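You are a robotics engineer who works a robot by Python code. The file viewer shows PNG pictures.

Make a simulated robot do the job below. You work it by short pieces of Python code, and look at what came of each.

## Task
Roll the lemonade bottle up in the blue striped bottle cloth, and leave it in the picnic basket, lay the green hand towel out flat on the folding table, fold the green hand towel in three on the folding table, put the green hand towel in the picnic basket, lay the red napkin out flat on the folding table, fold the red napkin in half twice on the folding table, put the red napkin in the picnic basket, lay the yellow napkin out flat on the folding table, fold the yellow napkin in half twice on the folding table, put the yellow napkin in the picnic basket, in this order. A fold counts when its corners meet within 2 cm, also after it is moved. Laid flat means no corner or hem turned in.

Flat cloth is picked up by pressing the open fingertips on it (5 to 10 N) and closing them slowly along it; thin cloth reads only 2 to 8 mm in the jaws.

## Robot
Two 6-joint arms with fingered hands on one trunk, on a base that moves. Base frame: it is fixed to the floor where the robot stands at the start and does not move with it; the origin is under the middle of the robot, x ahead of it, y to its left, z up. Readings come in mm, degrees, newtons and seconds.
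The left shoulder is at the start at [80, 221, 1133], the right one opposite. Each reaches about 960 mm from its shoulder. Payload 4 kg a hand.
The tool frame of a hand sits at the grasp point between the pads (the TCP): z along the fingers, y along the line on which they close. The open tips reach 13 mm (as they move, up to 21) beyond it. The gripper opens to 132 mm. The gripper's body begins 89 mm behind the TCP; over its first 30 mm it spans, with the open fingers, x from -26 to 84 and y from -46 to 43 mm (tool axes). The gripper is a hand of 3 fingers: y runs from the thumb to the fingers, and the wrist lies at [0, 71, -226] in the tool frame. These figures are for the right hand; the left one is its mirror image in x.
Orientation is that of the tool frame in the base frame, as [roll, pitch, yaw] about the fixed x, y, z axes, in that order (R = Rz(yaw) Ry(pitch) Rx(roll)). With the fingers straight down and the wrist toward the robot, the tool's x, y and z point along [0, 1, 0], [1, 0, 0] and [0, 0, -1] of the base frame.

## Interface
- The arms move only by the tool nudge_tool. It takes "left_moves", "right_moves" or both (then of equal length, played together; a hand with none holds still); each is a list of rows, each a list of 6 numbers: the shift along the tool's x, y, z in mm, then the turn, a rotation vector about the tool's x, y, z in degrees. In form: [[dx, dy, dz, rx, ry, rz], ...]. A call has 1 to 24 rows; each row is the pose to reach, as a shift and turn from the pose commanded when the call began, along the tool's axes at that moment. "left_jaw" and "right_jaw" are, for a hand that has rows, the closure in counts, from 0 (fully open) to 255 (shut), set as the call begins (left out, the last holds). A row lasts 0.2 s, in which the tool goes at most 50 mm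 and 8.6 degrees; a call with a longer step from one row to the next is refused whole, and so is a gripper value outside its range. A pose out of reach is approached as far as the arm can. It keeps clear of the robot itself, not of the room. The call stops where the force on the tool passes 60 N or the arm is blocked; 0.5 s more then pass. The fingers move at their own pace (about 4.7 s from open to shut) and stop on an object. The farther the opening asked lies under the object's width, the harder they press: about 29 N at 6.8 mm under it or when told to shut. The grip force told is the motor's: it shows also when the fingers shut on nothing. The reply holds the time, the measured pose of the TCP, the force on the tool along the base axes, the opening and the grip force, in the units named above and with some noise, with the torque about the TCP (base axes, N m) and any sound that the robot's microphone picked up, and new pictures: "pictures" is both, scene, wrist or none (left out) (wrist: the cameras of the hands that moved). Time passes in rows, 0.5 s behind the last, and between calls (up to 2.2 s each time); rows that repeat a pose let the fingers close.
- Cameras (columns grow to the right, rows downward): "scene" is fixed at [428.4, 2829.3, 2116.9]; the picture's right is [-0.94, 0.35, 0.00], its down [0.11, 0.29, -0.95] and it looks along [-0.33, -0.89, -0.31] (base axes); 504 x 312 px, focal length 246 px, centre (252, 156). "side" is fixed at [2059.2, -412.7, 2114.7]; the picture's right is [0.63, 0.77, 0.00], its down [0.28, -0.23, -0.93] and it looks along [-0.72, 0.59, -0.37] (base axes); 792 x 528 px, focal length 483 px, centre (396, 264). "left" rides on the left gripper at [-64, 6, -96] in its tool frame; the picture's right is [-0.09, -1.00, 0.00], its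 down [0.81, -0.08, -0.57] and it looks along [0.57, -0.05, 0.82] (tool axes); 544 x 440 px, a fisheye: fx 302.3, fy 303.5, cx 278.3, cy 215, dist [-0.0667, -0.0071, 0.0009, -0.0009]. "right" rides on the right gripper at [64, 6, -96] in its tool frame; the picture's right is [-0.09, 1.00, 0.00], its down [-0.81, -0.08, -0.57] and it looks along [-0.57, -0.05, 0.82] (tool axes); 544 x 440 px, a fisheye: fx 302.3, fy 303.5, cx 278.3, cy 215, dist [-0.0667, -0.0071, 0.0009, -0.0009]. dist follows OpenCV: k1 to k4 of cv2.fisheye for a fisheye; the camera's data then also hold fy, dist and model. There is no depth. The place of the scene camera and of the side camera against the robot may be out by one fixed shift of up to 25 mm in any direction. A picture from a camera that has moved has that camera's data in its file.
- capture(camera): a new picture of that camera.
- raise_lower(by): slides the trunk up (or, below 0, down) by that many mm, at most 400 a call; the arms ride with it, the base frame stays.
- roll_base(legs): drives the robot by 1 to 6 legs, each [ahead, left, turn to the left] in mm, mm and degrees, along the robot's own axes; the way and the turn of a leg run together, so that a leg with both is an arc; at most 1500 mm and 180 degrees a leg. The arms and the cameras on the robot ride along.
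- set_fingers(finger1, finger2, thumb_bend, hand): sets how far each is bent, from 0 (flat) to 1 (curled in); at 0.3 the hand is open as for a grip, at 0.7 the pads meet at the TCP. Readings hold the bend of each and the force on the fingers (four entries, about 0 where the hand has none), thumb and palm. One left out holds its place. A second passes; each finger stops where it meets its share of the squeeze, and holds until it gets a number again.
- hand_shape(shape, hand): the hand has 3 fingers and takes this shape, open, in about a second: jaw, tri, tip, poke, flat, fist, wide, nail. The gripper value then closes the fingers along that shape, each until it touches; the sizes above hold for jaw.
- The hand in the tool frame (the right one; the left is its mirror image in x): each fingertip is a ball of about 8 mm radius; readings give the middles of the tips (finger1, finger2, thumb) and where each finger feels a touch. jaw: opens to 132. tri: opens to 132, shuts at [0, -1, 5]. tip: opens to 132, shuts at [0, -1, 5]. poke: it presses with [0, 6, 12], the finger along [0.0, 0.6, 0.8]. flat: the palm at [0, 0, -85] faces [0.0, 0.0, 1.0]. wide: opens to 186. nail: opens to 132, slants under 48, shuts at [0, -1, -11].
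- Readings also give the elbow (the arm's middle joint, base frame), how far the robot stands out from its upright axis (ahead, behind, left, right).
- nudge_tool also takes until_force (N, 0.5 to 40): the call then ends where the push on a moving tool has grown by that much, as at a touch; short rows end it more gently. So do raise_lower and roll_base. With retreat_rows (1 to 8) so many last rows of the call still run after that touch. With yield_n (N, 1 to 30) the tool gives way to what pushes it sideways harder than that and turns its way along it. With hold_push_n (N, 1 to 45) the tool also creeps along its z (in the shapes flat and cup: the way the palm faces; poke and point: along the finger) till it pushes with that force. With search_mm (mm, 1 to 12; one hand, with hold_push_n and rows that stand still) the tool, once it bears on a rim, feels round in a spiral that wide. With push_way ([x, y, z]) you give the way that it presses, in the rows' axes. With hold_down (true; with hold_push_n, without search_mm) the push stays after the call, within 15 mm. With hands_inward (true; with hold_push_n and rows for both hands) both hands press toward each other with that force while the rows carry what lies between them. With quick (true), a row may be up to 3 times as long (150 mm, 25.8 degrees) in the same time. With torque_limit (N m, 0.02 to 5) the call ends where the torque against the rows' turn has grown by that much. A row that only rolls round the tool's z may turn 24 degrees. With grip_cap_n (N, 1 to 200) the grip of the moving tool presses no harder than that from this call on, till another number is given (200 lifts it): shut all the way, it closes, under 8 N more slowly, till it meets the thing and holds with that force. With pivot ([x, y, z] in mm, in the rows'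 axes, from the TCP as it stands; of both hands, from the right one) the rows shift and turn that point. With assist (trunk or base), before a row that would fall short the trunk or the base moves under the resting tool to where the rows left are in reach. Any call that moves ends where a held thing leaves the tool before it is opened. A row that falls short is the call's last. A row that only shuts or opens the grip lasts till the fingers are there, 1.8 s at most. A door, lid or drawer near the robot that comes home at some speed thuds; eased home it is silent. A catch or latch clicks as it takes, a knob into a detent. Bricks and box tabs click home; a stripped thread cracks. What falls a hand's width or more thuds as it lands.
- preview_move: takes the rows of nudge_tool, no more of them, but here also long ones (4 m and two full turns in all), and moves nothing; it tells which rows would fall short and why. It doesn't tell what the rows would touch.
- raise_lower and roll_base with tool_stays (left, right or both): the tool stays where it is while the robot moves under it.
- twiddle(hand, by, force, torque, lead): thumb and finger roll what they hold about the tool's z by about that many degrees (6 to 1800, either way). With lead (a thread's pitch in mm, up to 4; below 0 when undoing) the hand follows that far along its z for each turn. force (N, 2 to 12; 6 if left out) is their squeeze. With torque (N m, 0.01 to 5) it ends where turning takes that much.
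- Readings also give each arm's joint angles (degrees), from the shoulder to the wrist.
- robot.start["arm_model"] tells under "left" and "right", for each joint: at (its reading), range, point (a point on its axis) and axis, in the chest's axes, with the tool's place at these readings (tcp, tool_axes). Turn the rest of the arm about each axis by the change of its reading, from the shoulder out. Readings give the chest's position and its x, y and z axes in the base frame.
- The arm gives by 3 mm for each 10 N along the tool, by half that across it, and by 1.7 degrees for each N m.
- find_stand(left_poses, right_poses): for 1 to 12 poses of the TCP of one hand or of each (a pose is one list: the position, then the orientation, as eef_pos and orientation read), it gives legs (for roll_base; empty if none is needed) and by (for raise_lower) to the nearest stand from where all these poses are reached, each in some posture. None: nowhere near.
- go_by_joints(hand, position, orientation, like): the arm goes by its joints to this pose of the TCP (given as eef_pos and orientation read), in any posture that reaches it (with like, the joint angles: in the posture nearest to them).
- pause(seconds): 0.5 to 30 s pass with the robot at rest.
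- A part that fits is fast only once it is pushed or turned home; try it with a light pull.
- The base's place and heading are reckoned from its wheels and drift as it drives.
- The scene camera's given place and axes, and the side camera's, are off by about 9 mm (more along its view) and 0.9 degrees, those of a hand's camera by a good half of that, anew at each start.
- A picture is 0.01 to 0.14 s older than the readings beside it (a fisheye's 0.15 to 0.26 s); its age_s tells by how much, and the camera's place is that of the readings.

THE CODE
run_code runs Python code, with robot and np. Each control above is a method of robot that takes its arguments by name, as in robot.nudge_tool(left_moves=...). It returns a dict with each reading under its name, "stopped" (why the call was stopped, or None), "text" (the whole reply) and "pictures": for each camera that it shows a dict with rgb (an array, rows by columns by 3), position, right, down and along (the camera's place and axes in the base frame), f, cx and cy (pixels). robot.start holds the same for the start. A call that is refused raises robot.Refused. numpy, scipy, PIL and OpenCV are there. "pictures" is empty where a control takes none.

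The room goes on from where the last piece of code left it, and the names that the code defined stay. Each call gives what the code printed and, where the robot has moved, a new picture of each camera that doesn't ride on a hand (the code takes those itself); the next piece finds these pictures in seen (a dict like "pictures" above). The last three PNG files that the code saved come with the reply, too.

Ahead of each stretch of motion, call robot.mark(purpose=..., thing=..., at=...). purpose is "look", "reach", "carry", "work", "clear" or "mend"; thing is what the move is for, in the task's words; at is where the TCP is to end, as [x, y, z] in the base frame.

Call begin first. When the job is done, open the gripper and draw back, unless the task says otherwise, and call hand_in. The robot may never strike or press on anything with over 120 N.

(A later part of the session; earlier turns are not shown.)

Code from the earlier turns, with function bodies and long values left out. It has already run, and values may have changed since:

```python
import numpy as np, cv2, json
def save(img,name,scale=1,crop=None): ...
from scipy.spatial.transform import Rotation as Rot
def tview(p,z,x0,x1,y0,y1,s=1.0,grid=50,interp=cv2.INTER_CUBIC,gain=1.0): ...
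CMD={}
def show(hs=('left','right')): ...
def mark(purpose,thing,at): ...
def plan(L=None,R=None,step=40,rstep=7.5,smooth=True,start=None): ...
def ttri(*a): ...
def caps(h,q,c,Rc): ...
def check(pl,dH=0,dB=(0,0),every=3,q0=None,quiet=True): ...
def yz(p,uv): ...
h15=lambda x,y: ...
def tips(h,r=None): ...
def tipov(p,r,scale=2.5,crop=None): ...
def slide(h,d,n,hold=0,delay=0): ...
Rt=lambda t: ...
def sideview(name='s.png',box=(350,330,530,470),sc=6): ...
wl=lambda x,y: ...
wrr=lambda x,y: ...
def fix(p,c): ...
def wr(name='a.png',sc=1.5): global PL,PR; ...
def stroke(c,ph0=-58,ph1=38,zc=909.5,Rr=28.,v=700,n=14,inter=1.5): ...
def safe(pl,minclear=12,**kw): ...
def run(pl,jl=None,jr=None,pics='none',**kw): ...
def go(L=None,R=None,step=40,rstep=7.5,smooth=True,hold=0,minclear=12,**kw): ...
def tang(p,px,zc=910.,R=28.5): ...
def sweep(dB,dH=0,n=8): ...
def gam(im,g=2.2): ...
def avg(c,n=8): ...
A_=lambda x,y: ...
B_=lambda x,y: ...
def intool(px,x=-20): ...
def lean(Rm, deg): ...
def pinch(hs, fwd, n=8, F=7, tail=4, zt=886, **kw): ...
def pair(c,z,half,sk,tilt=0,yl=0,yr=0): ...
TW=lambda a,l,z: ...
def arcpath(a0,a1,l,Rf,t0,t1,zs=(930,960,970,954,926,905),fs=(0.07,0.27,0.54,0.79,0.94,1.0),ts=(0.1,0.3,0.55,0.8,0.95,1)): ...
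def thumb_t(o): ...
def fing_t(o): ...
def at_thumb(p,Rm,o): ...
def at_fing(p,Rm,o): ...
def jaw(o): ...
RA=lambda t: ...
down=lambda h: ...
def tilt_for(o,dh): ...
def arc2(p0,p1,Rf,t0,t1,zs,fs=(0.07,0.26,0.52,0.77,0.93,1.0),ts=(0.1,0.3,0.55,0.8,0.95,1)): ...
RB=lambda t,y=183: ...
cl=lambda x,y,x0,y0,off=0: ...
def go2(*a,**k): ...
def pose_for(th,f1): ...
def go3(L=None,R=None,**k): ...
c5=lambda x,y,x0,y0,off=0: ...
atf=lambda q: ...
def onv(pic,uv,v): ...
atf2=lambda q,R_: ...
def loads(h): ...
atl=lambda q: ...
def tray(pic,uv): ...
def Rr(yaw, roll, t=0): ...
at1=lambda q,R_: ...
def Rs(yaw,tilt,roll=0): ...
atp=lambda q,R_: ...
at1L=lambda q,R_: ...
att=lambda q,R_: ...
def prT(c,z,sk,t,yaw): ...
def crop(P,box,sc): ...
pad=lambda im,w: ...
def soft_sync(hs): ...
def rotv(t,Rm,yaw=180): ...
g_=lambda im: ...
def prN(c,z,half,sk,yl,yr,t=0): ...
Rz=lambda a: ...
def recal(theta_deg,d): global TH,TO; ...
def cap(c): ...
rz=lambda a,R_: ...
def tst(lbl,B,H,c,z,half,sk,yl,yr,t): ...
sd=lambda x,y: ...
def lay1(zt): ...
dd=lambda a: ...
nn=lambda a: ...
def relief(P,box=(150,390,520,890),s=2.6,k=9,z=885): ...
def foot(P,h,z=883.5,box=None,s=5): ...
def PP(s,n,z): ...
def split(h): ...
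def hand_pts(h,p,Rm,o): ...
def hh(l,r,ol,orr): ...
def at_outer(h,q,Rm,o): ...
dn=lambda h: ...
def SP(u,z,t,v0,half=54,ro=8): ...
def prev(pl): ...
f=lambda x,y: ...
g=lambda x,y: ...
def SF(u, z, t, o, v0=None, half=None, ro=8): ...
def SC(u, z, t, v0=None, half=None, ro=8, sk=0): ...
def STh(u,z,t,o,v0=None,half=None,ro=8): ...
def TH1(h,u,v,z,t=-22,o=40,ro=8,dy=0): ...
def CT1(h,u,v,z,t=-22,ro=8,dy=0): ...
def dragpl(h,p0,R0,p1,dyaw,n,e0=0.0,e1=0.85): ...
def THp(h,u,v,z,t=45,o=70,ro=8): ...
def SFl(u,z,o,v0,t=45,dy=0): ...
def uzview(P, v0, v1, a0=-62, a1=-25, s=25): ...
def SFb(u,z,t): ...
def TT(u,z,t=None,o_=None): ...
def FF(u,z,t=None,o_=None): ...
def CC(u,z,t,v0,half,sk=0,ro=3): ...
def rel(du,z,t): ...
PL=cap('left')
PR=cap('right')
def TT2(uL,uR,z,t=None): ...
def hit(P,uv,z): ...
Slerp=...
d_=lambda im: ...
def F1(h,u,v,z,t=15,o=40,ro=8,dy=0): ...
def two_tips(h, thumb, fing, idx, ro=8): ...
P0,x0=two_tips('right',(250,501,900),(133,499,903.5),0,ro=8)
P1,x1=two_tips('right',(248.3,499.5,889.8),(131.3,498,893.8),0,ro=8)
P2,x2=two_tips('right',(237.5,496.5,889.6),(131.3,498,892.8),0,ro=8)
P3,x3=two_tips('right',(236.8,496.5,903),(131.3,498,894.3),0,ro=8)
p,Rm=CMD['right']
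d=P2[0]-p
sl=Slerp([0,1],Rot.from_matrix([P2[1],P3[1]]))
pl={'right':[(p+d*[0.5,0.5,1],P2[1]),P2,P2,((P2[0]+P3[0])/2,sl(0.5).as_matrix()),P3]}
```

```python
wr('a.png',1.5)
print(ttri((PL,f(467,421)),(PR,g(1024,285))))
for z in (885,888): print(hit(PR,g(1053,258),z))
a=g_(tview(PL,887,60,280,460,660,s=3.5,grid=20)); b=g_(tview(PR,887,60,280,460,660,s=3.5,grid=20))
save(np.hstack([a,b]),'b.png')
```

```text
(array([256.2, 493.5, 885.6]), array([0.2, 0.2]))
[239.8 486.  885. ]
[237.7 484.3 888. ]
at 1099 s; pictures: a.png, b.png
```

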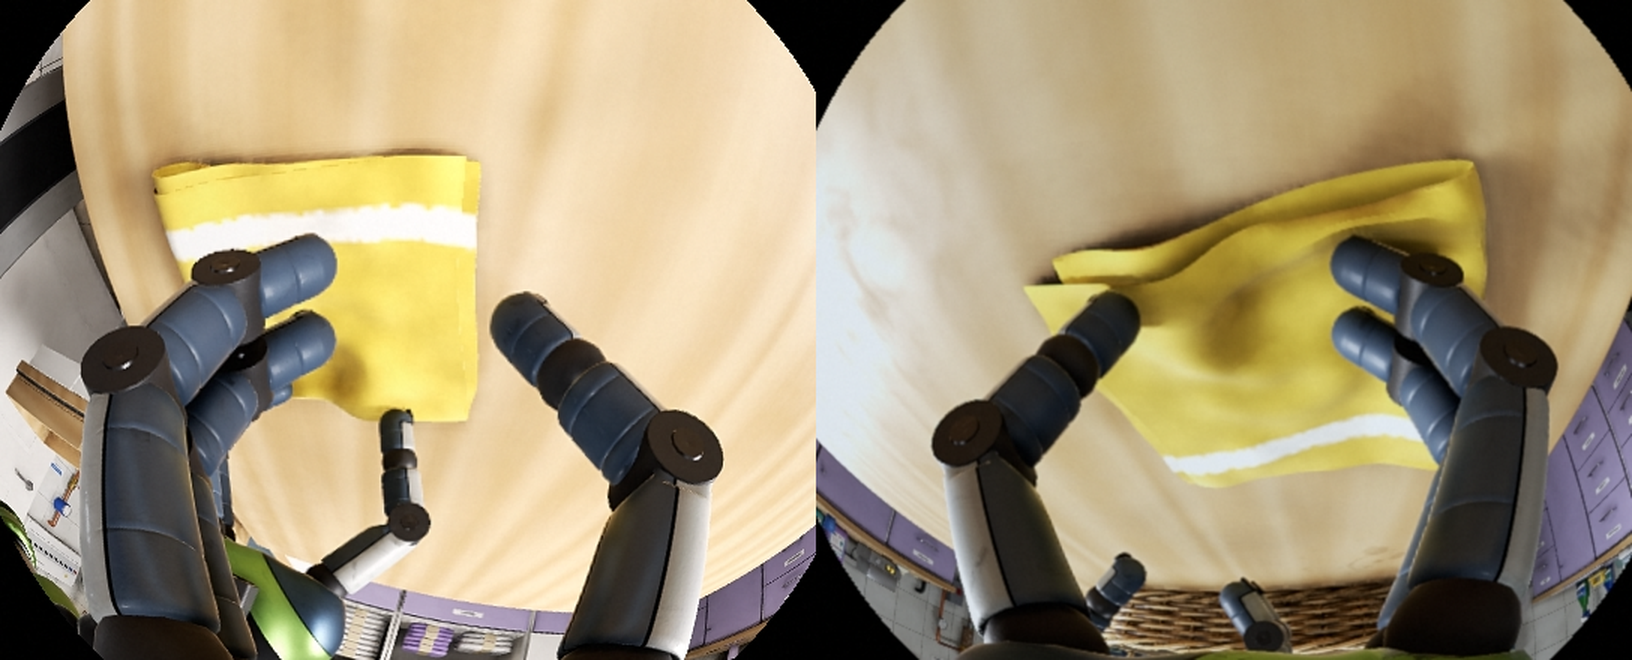

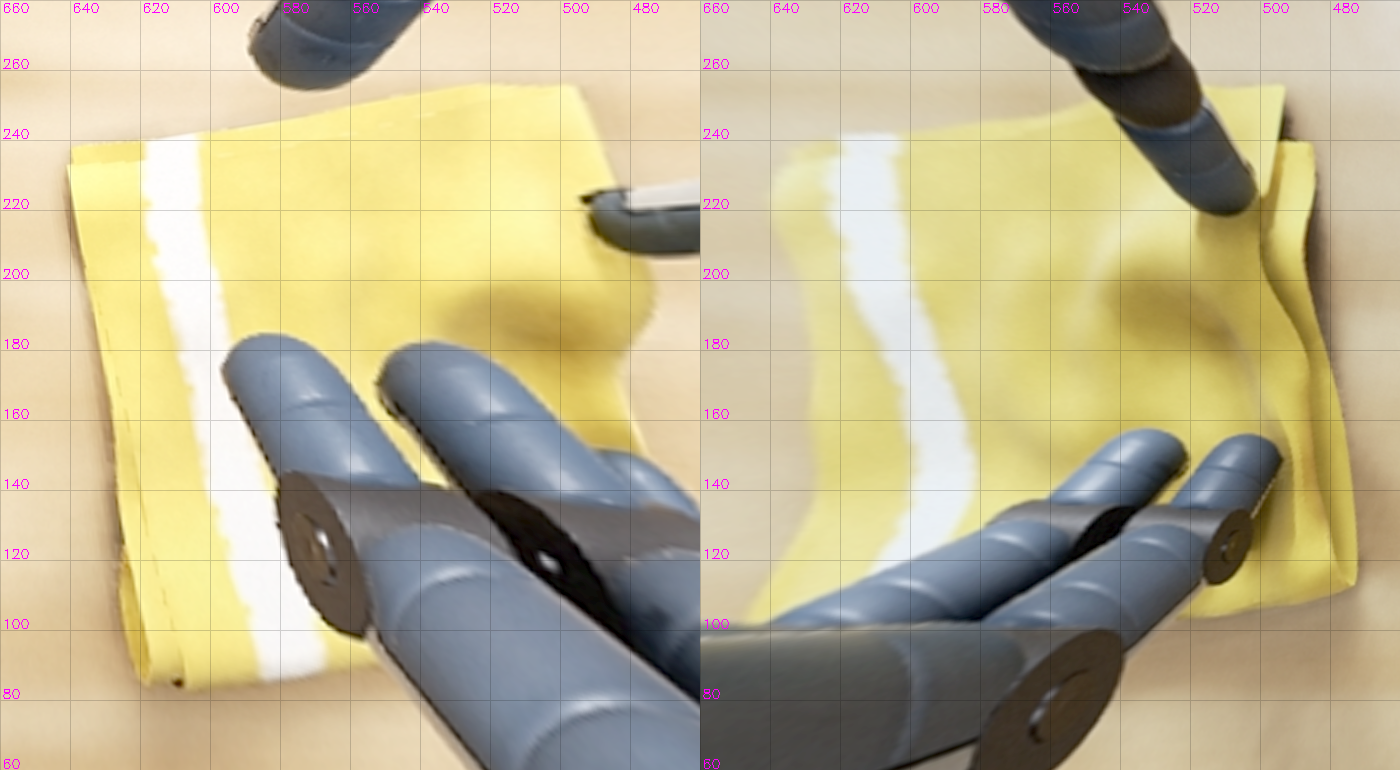

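```python
P0,x0=two_tips('right',(232,486,899),(150,496,903),1,ro=-12); print(x0.round(1))
p,Rm=CMD['right']
pl=plan(None,[(p+[0,0,14],Rm),(P0[0]+[0,0,11],P0[1]),P0],[7,8,6],6)
safe(pl,-14)
mark('mend','yellow napkin',P0[0])
try: run(pl,jr=jaw(x0[5]))
except RuntimeError as e: print(e)
show(('right',)); print(tips('right').round(1),split('right')); wr('a.png',1.5)
save(foot(PR,'right',885,(90,270,455,555),s=5),'b.png')
```

```text
[191.1 486.2 906.6   0.9  -5.2  64.9]
right rows 8 worst 0.0@6 maxjump 4 end [-27, 8, 86, -25, -67, -155] clear 89 hand/table
  arm-arm 21 fore/fore
right p [191.3 486.4 906.6] z [-0.09, -0.21, -0.97] yaw -179 F [ 0.1 -0.   1.3] open 64.6 grip 0.1 ff [0.0, 0.0, 0.1, 0.0, 0.0, 0.1] q [-27, 8, 86, -26, -67, -154]
  >> ["right joints allow a turn about the tool's z of: [60.0, -10.0]", 'stops so far: 1']
[[152.3 473.4 908. ]
 [150.1 496.4 902.7]
 [231.3 486.1 898.3]] {'N': 1.3, 'Nf': 0.8, 'Nt': 0.5, 'Mt': [-0.014, -0.04, -0.048], 'Ft': [0.3, 0.0, -1.3]}
at 1101 s; pictures: scene, side, a.png, b.png
```

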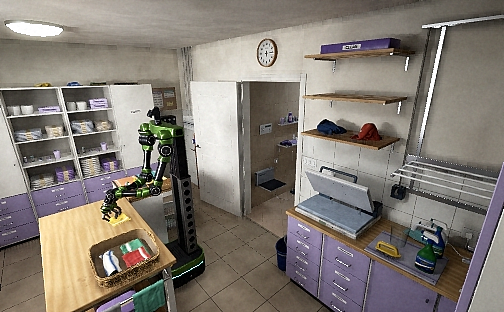

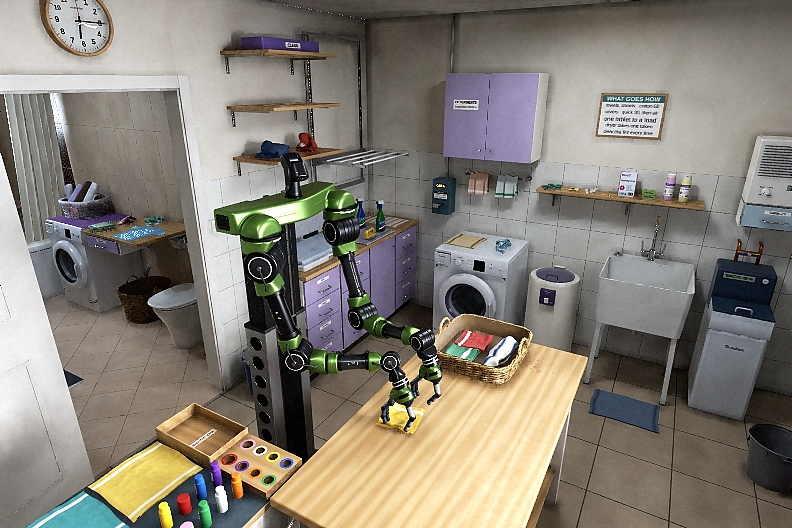

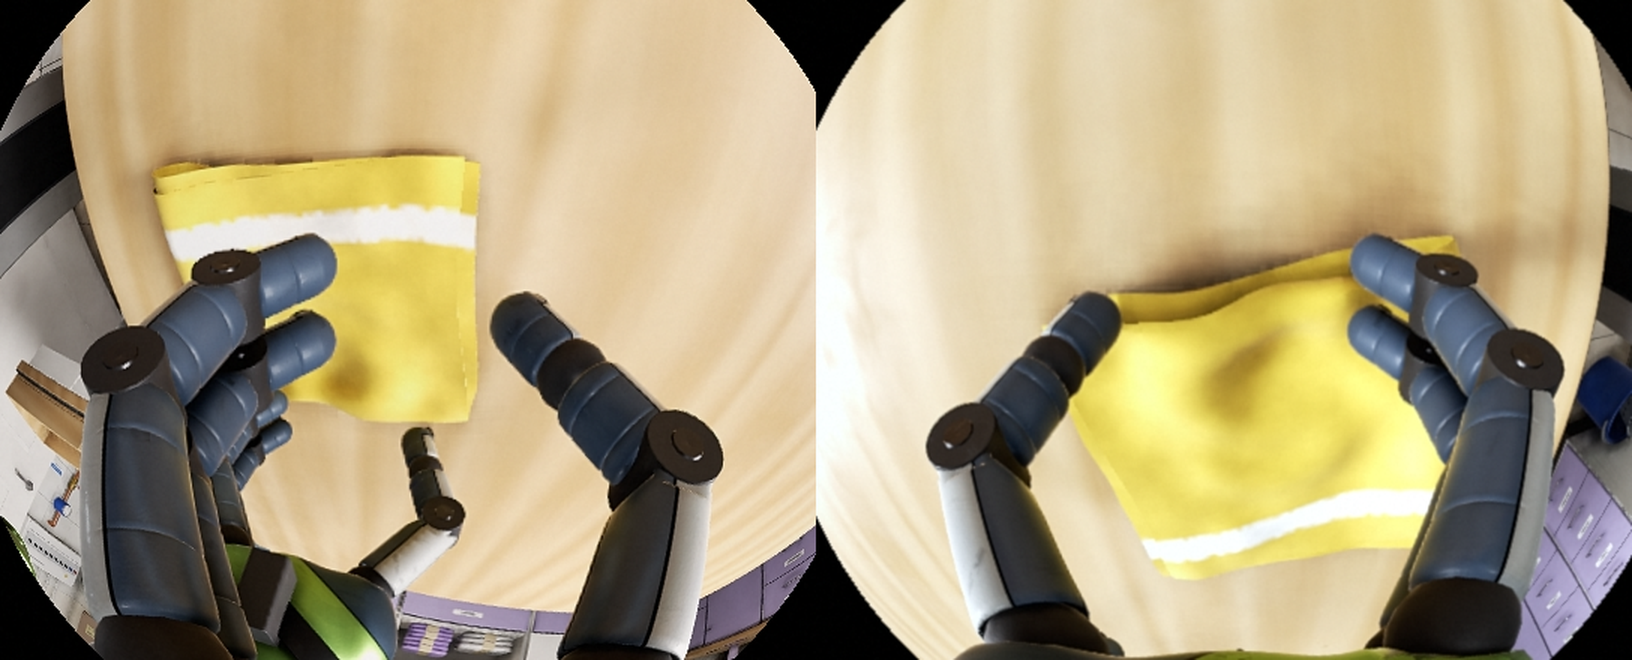

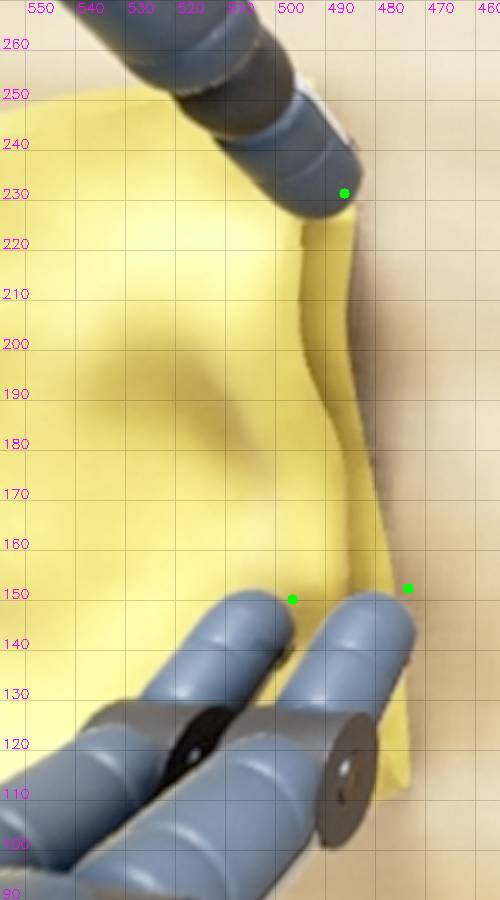

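```python
P1,x1=two_tips('right',(231.5,485,890.2),(149.7,495.5,892.3),1,ro=-12); print(x1.round(1))
pl={'right':[(P1[0]+[0,0,5],P1[1]),(P1[0]+[0,0,1.5],P1[1]),P1,P1,P1]}
mark('mend','yellow napkin',P1[0])
run(pl); show(('right',)); print(tips('right').round(1),split('right')); wr('a.png',1.5)
save(foot(PR,'right',885,(90,270,455,555),s=5),'b.png')
```

```text
[190.5 485.5 896.9   0.5  -3.9  64.7]
right p [191.5 485.7 898.2] z [-0.06, -0.21, -0.98] yaw -179 F [-0.4  0.9  3.6] open 64.6 grip 0.0 ff [0.1, 0.1, 0.0, 0.0, 1.1, 0.0] q [-27, 7, 86, -27, -65, -153]
  >> ["right joints allow a turn about the tool's z of: [60.0, -10.0]", 'stops so far: 1']
[[152.4 472.6 898.6]
 [150.3 495.7 893.3]
 [231.6 485.5 890.9]] {'N': 3.1, 'Nf': 0.5, 'Nt': 2.6, 'Mt': [0.073, 0.044, -0.012], 'Ft': [-0.0, 0.9, -3.1]}
at 1102 s; pictures: scene, side, a.png, b.png
```

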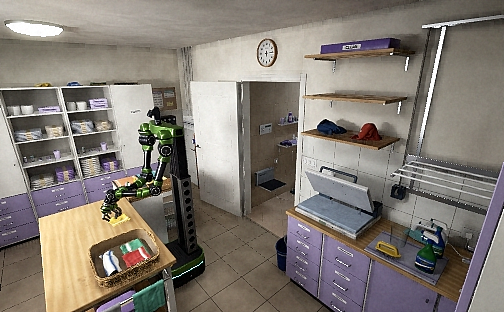

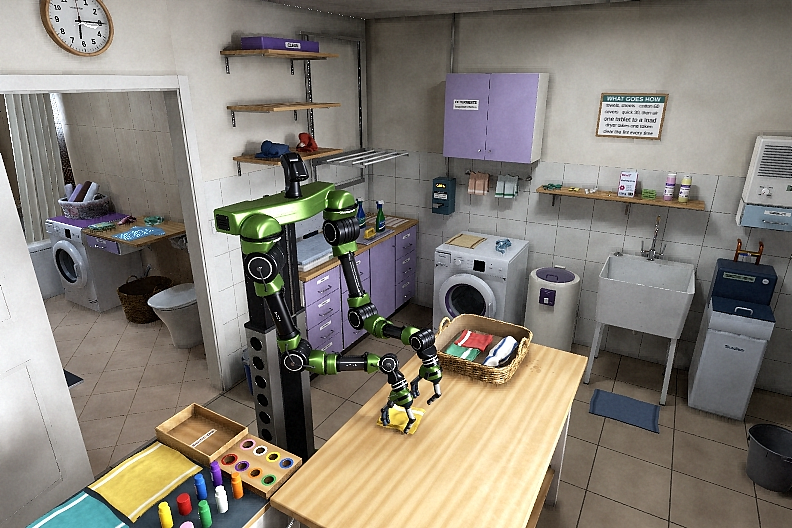

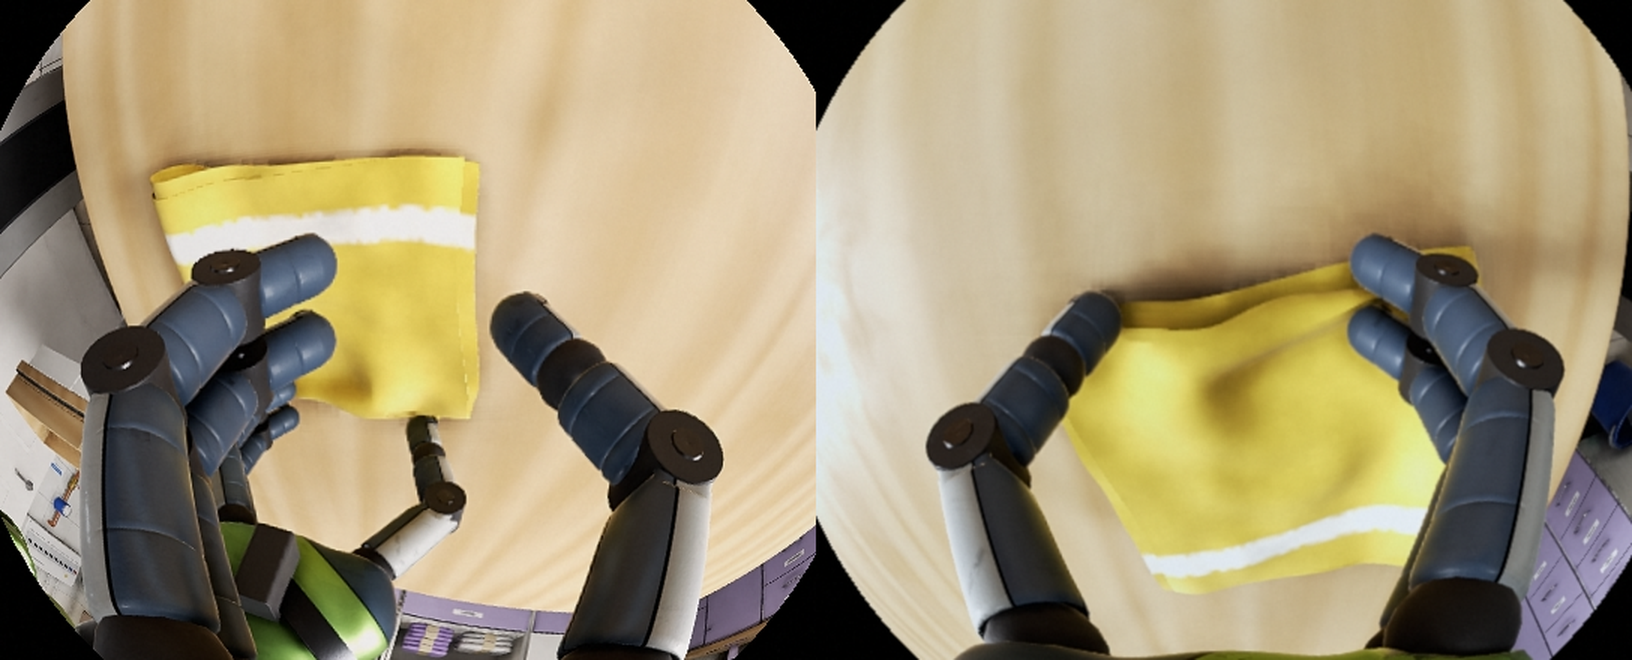

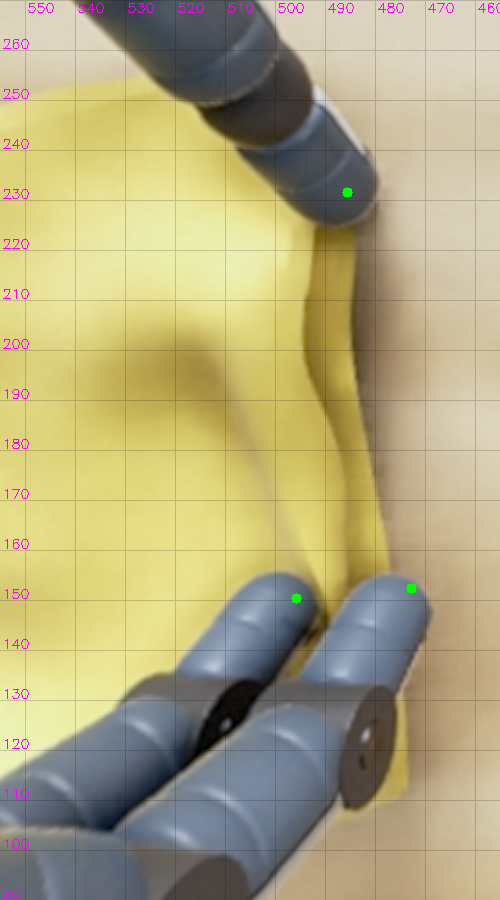

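```python
P1,x1=two_tips('right',(231.5,485,889.6),(149.7,495.5,890.0),1,ro=-12); print(x1.round(1))
pl={'right':[P1,P1,P1]}
run(pl); show(('right',)); print(tips('right').round(1),split('right'))
```

```text
[190.4 485.5 895.4   0.5  -2.7  64.6]
right p [191.  485.7 897. ] z [-0.04, -0.21, -0.98] yaw -179 F [-0.6  0.4  5. ] open 64.3 grip 0.1 ff [0.1, 0.0, 0.0, 0.1, 2.1, 0.1] q [-27, 6, 86, -28, -64, -152]
  >> ["right joints allow a turn about the tool's z of: [70.0, -10.0]", 'stops so far: 1']
[[151.9 472.6 896.4]
 [151.  495.6 890.7]
 [231.3 485.4 890.6]] {'N': 4.9, 'Nf': 1.3, 'Nt': 3.6, 'Mt': [0.082, 0.06, 0.01], 'Ft': [0.5, 0.7, -4.9]}
at 1103 s; pictures: scene, side
```

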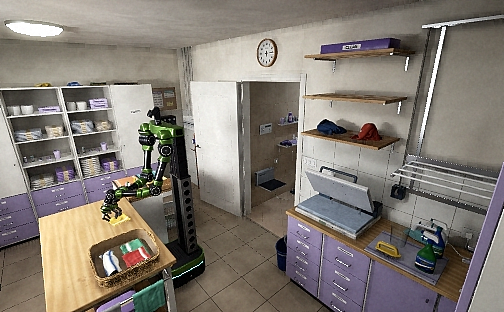

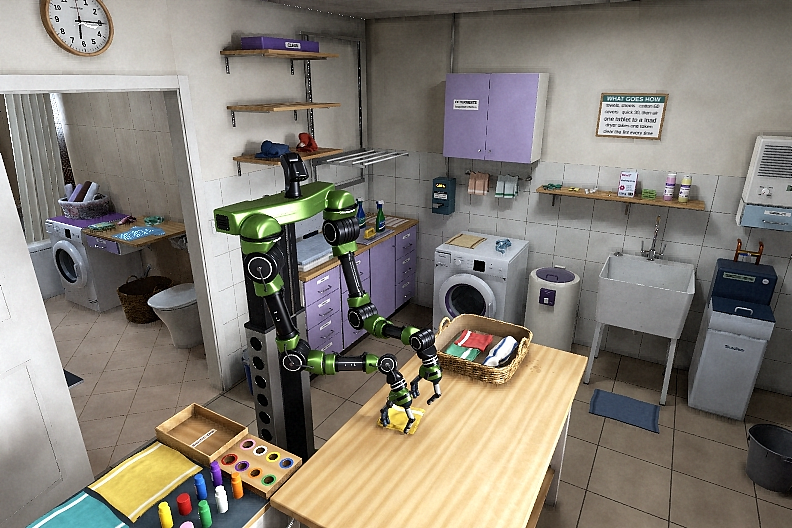

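```python
P2,x2=two_tips('right',(233,485,889.4),(127.5,493,889.2),1,ro=-12); print(x2.round(1))
p,Rm=CMD['right']; d=P2[0]-p
pl={'right':[(p+d*[s,s,1]+[0,0,dz],P2[1]) for s,dz in ((0.5,0),(0.85,0),(1,0),(1,4),(1,13),(1,20))]}
safe(pl,-14)
mark('mend','yellow napkin',pl['right'][-1][0])
try: run(pl,jr=jaw(x2[5]))
except RuntimeError as e: print(e)
show(('right',)); print(tips('right').round(1),split('right')); wr('a.png',1.5)
a=g_(tview(PL,887,60,280,460,660,s=3.5,grid=20)); b=g_(tview(PR,887,60,280,460,660,s=3.5,grid=20))
save(np.hstack([a,b]),'b.png')
```

```text
[180.1 484.2 894.9   1.8  -1.7  88.1]
right rows 6 worst 0.0@1 maxjump 2 end [-28, 4, 91, -27, -66, -154] clear 77 hand/table
  arm-arm 32 fore/fore
right p [180.6 484.6 914.2] z [-0.02, -0.21, -0.98] yaw -178 F [-0.4 -0.   0.6] open 88.0 grip 0.1 ff [0.0, 0.0, 0.0, 0.0, 0.0, 0.1] q [-28, 4, 92, -27, -66, -154]
  >> ["right joints allow a turn about the tool's z of: [70.0, -10.0]", 'stops so far: 1']
[[129.7 470.8 913.6]
 [127.  493.6 908. ]
 [233.2 485.8 909.7]] {'N': 0.6, 'Nf': -0.4, 'Nt': 1.0, 'Mt': [0.07, -0.023, -0.006], 'Ft': [0.1, 0.5, -0.6]}
at 1105 s; pictures: scene, side, a.png, b.png
```

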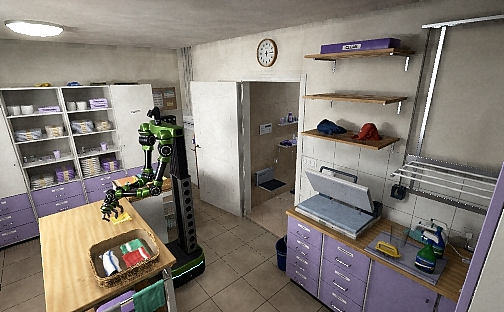

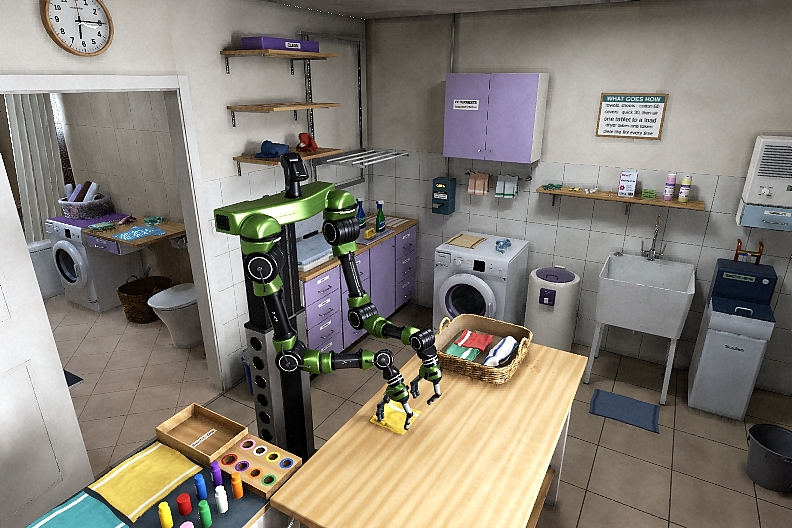

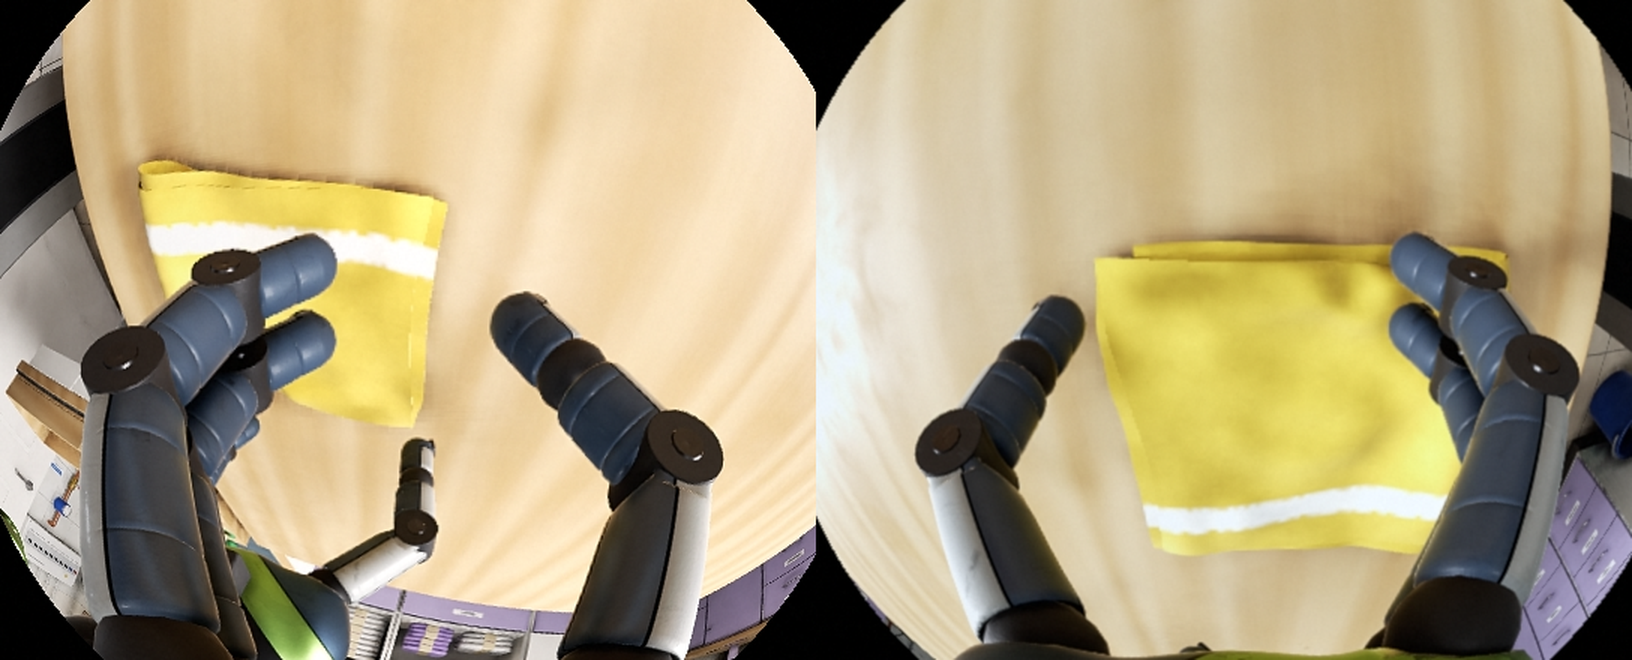

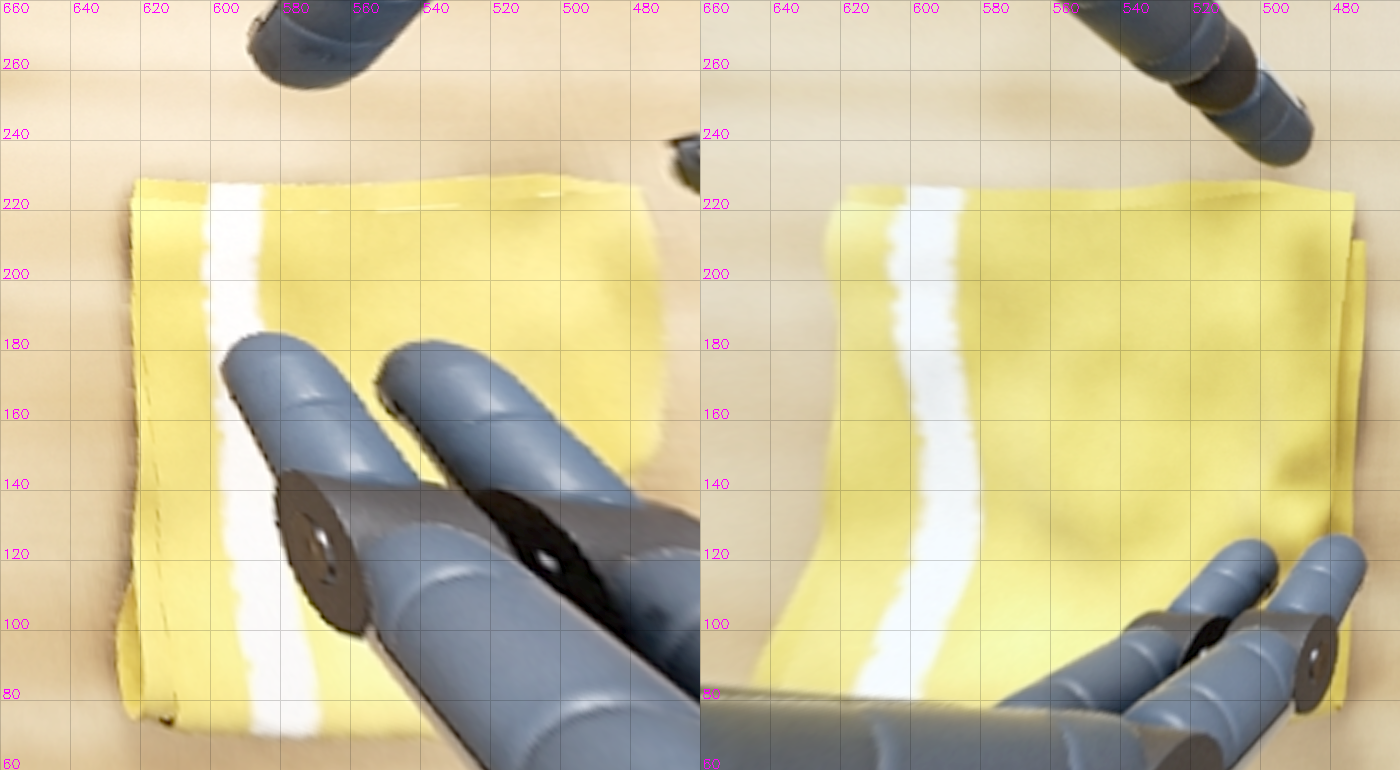

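```python
PL['rgb']=avg('left',6); PR['rgb']=avg('right',6)
a=np.hstack([d_(crop(PL,(255,110,315,170),10)),d_(crop(PR,(205,325,265,385),10))])
b=np.hstack([d_(crop(PL,(235,245,295,305),10)),d_(crop(PR,(175,145,235,205),10))])
save(np.vstack([a,b]),'b.png')
```

```text
at 1105 s; pictures: b.png
```

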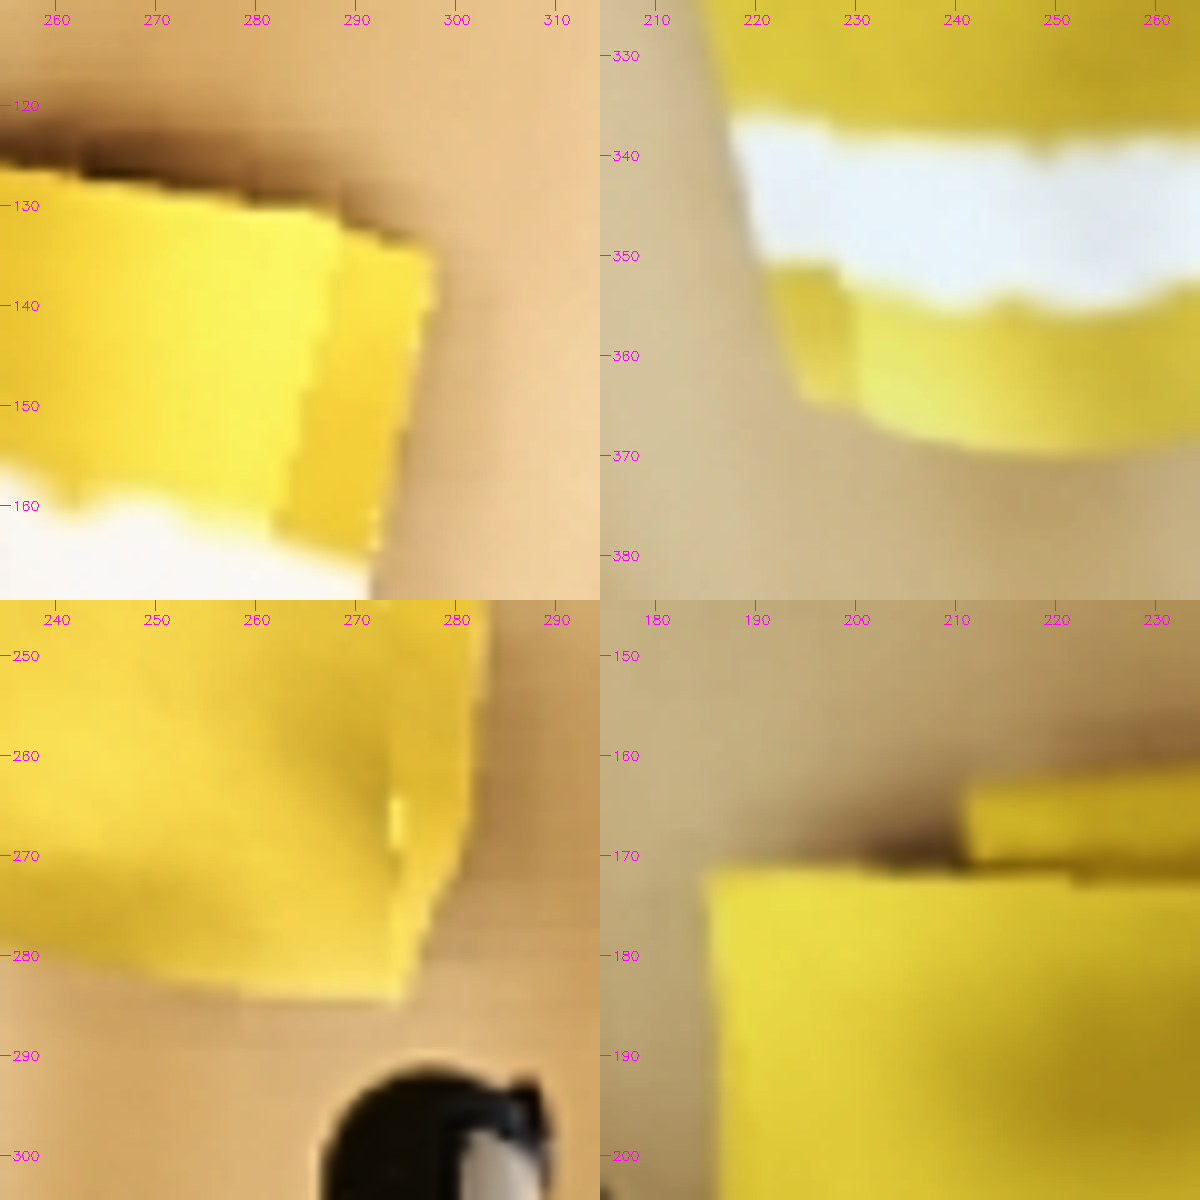

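```python
C=ttri((PL,(275,284.6)),(PR,(185,171.3))); print(C)
for z in (884,886,888): 
    D=hit(PR,(210.7,163),z); print(z,D,np.linalg.norm(C[0]-D).round(1))
print(ttri((PL,(288.5,131)),(PR,(230.5,367))),ttri((PL,(298,134.7)),(PR,(224.5,365))))
save(np.hstack([d_(crop(PL,(85,95,195,145),7)),d_(crop(PL,(190,100,300,150),7))]),'b.png')
```

```text
(array([226.5, 473.5, 884. ]), array([0.4, 0.4]))
884 [212.1 470.5 884. ] 14.7
886 [211.7 470.1 886. ] 15.3
888 [211.2 469.6 888. ] 16.3
(array([223.5, 622.3, 886. ]), array([0.1, 0.1])) (array([228.5, 620.7, 885.2]), array([0.4, 0.4]))
at 1105 s; pictures: b.png
```

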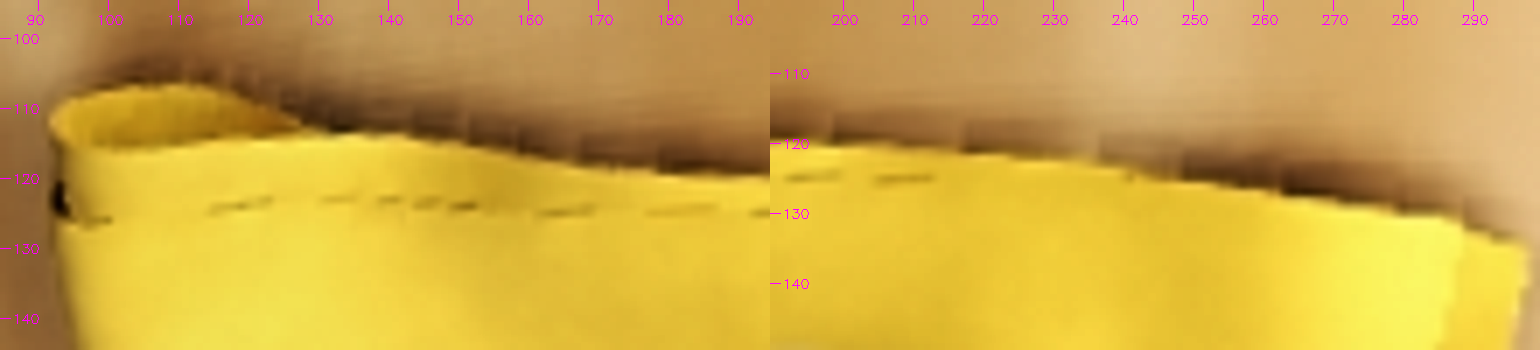

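```python
V0=548.; HF=52.7; t_=58; o=78; RO=8
print('loop edge',ttri((PL,(93,111)),(PL,(93,111)))[0] if False else [hit(PL,(92,112),z) for z in (886,889,892)],[hit(PR,g(1508,255),z) for z in (886,889,892)])
A=TT(141,915,-12); B=TT(141,899,-12)
pl0=plan([TT(160,935,-12)[0],A[0],B[0]],[TT(165,925,-10)[1],A[1],B[1]],[30,20,8],6)
safe(pl0,-14)
way=[(141,-12),(118,-11),(100,-8),(82,0),(70,15),(58,32),(45,47),(30,56),(13,58)]
old=dict(CMD); S=TT(141,890,-12); CMD['left'],CMD['right']=S
pls=plan([TT(u,890,t)[0] for u,t in way[1:]],[TT(u,890,t)[1] for u,t in way[1:]],12,5); CMD.update(old)
safe({h:pl0[h]+pls[h] for h in pl0},-30)
for p,Rm in pls['right']: print((p+Rm@[0,-48,4]).round(1),(p+Rm@[11.7,47,5]).round(1))
```

```text
loop edge [array([ 74.1, 621.6, 886. ]), array([ 77.5, 623.1, 889. ]), array([ 81. , 624.6, 892. ])] [array([ 76.2, 477.5, 886. ]), array([ 78.4, 476.7, 889. ]), array([ 80.6, 475.8, 892. ])]
left rows 8 worst 0.0@0 maxjump 6 end [-25, -5, 102, -6, -69, -151] clear 94 hand/table
right rows 8 worst 0.0@3 maxjump 5 end [-21, -6, 104, -4, -69, -154] clear 94 hand/table
  arm-arm 25 fore/fore
left rows 26 worst 0.0@0 maxjump 11 end [-89, -21, 73, -101, -89, -47] clear 39 hand/table
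right rows 26 worst 0.0@3 maxjump 13 end [-89, -24, 74, -101, -89, -46] clear 39 hand/table
  arm-arm 25 fore/fore
[129.8 495.3 890.1] [ 36.2 483.9 906.4]
[118.2 495.3 889.9] [ 24.4 483.9 905.4]
[106.8 495.3 890.2] [ 12.6 483.9 902.6]
[ 95.5 495.3 890.3] [  0.7 483.9 897.6]
[ 84.4 495.3 890.1] [-10.6 483.9 889.5]
[ 78.9 495.3 890.1] [-15.8 483.9 881.5]
[ 75.  495.3 890.1] [-18.6 483.9 873.5]
[ 71.6 495.3 890.1] [-20.2 483.9 865.5]
[ 68.2 495.3 890.2] [-21.2 483.9 857.8]
[ 64.8 495.3 890.2] [-21.4 483.9 850.3]
[ 61.4 495.3 890.2] [-21.2 483.9 843.1]
[ 57.6 495.3 890.3] [-20.6 483.9 836.3]
[ 53.8 495.3 890.3] [-19.5 483.9 829.8]
[ 49.6 495.3 890.3] [-18.2 483.9 823.8]
[ 44.4 495.3 890.4] [-17.5 483.9 818.2]
[ 36.8 495.3 890. ] [-18.7 483.9 812.8]
[ 27.  495.3 890.3] [-23.2 483.9 809.6]
[ 13.3 495.3 890.4] [-34.9 483.9 808.5]
at 1105 s; pictures: none, as the robot has not moved
```

```python
A=TT(140,915,-12); B=TT(140,896,-12)
pl0=plan([TT(160,935,-12)[0],A[0],B[0]],[TT(165,925,-10)[1],A[1],B[1]],[30,20,7],6)
safe(pl0,-14)
mark('reach','yellow napkin',B[0][0])
run(pl0,jl=jaw(78),jr=jaw(78)); show(); print(tips('left').round(1),tips('right').round(1),split('left'),split('right')); wr('a.png',1.5)
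```

```text
left rows 9 worst 0.0@7 maxjump 6 end [-25, -5, 102, -6, -69, -151] clear 91 hand/table
right rows 9 worst 0.0@6 maxjump 5 end [-21, -6, 103, -4, -69, -154] clear 91 hand/table
  arm-arm 24 fore/fore
left p [ 93.9 600.7 911.1] z [-0.21, -0.14, -0.97] yaw 180 F [-0.9  1.5  0.4] open 77.0 grip 0.1 ff [0.0, 0.0, 0.0, 0.0, 0.2, 0.1] q [-25, -5, 103, -6, -69, -151]
right p [ 94.6 494.9 909.5] z [-0.2, 0.14, -0.97] yaw -180 F [-0.2  0.6  0.4] open 78.5 grip 0.1 ff [0.0, 0.1, 0.1, 0.0, 0.0, 0.0] q [-22, -6, 104, -5, -68, -154]
  >> ["left joints allow a turn about the tool's z of: [10.0, -80.0]", "right joints allow a turn about the tool's z of: [80.0, -10.0]", 'stops so far: 1']
[[ 46.7 612.5 914.3]
 [ 48.  587.9 917.4]
 [140.5 600.2 897.6]] [[ 47.  484.1 913. ]
 [ 48.5 507.2 916.2]
 [140.2 495.4 896.5]] {'N': 0.4, 'Nf': -1.3, 'Nt': 1.7, 'Mt': [0.129, 0.234, -0.034], 'Ft': [-1.4, 0.9, -0.4]} {'N': 0.3, 'Nf': -0.4, 'Nt': 0.6, 'Mt': [0.044, 0.096, -0.038], 'Ft': [-0.7, 0.2, -0.3]}
at 1107 s; pictures: scene, side, a.png
```

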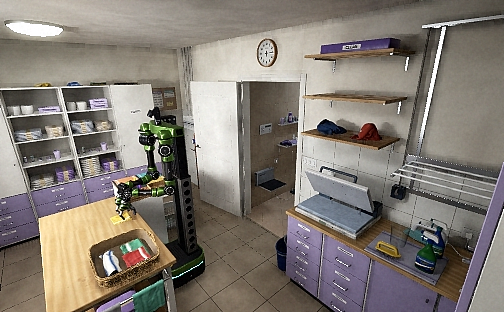

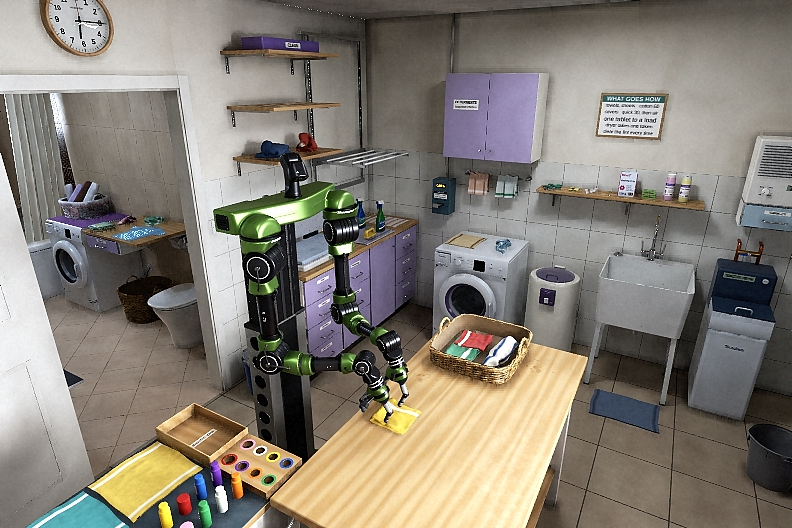

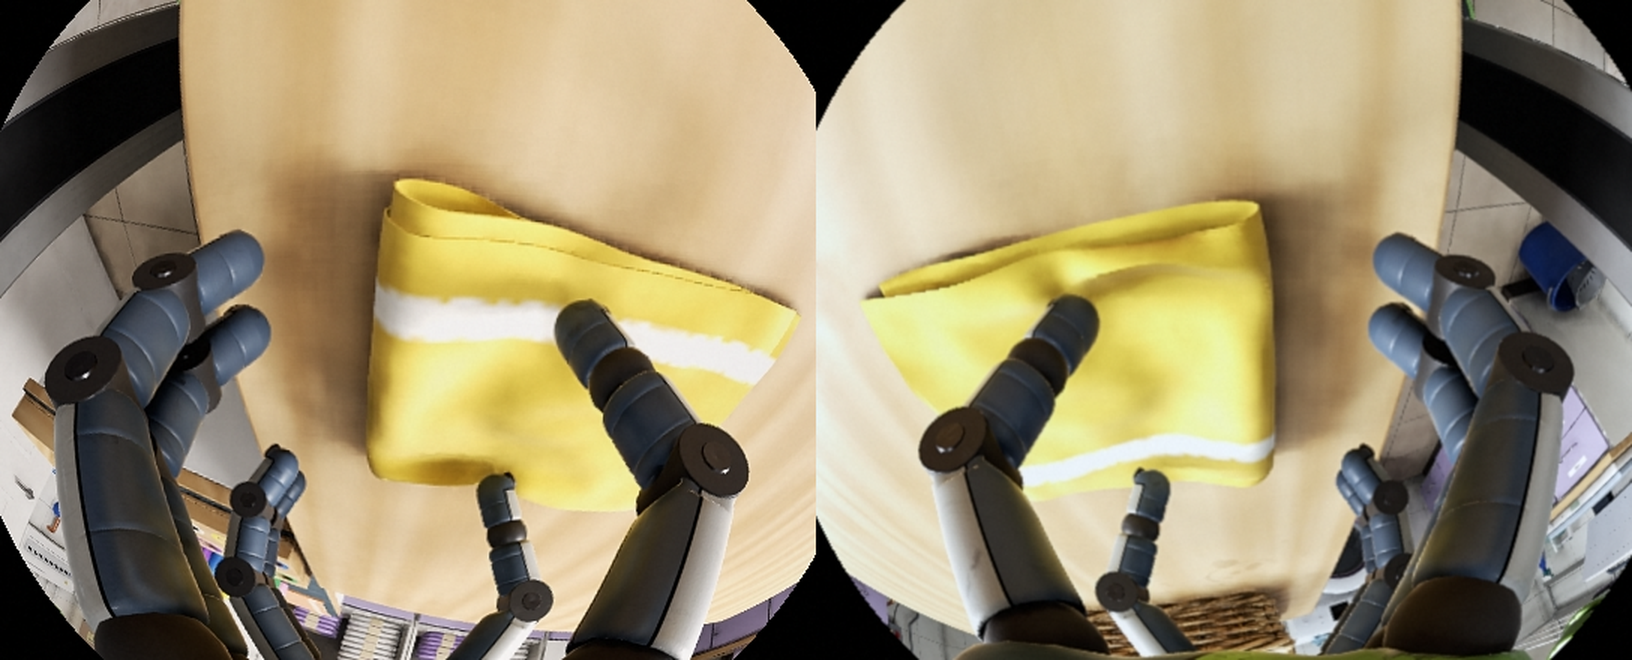

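```python
mark('carry','yellow napkin',TT(13,890,58)[0][0])
P=[TT(140,892.5,-12),TT(140,890,-12),TT(140,889.3,-12),TT(140,889.3,-12)]
run({'left':[p[0] for p in P],'right':[p[1] for p in P]}); print(tips('left')[2].round(1),tips('right')[2].round(1),split('left'),split('right'))
```

```text
[140.3 600.6 892. ] [141.3 495.3 892.5] {'N': 2.3, 'Nf': -1.7, 'Nt': 4.0, 'Mt': [0.253, 0.182, -0.038], 'Ft': [-1.3, 0.9, -2.3]} {'N': 4.9, 'Nf': 0.0, 'Nt': 4.9, 'Mt': [0.215, 0.075, -0.066], 'Ft': [-1.1, 1.0, -4.9]}
at 1108 s; pictures: scene, side
```

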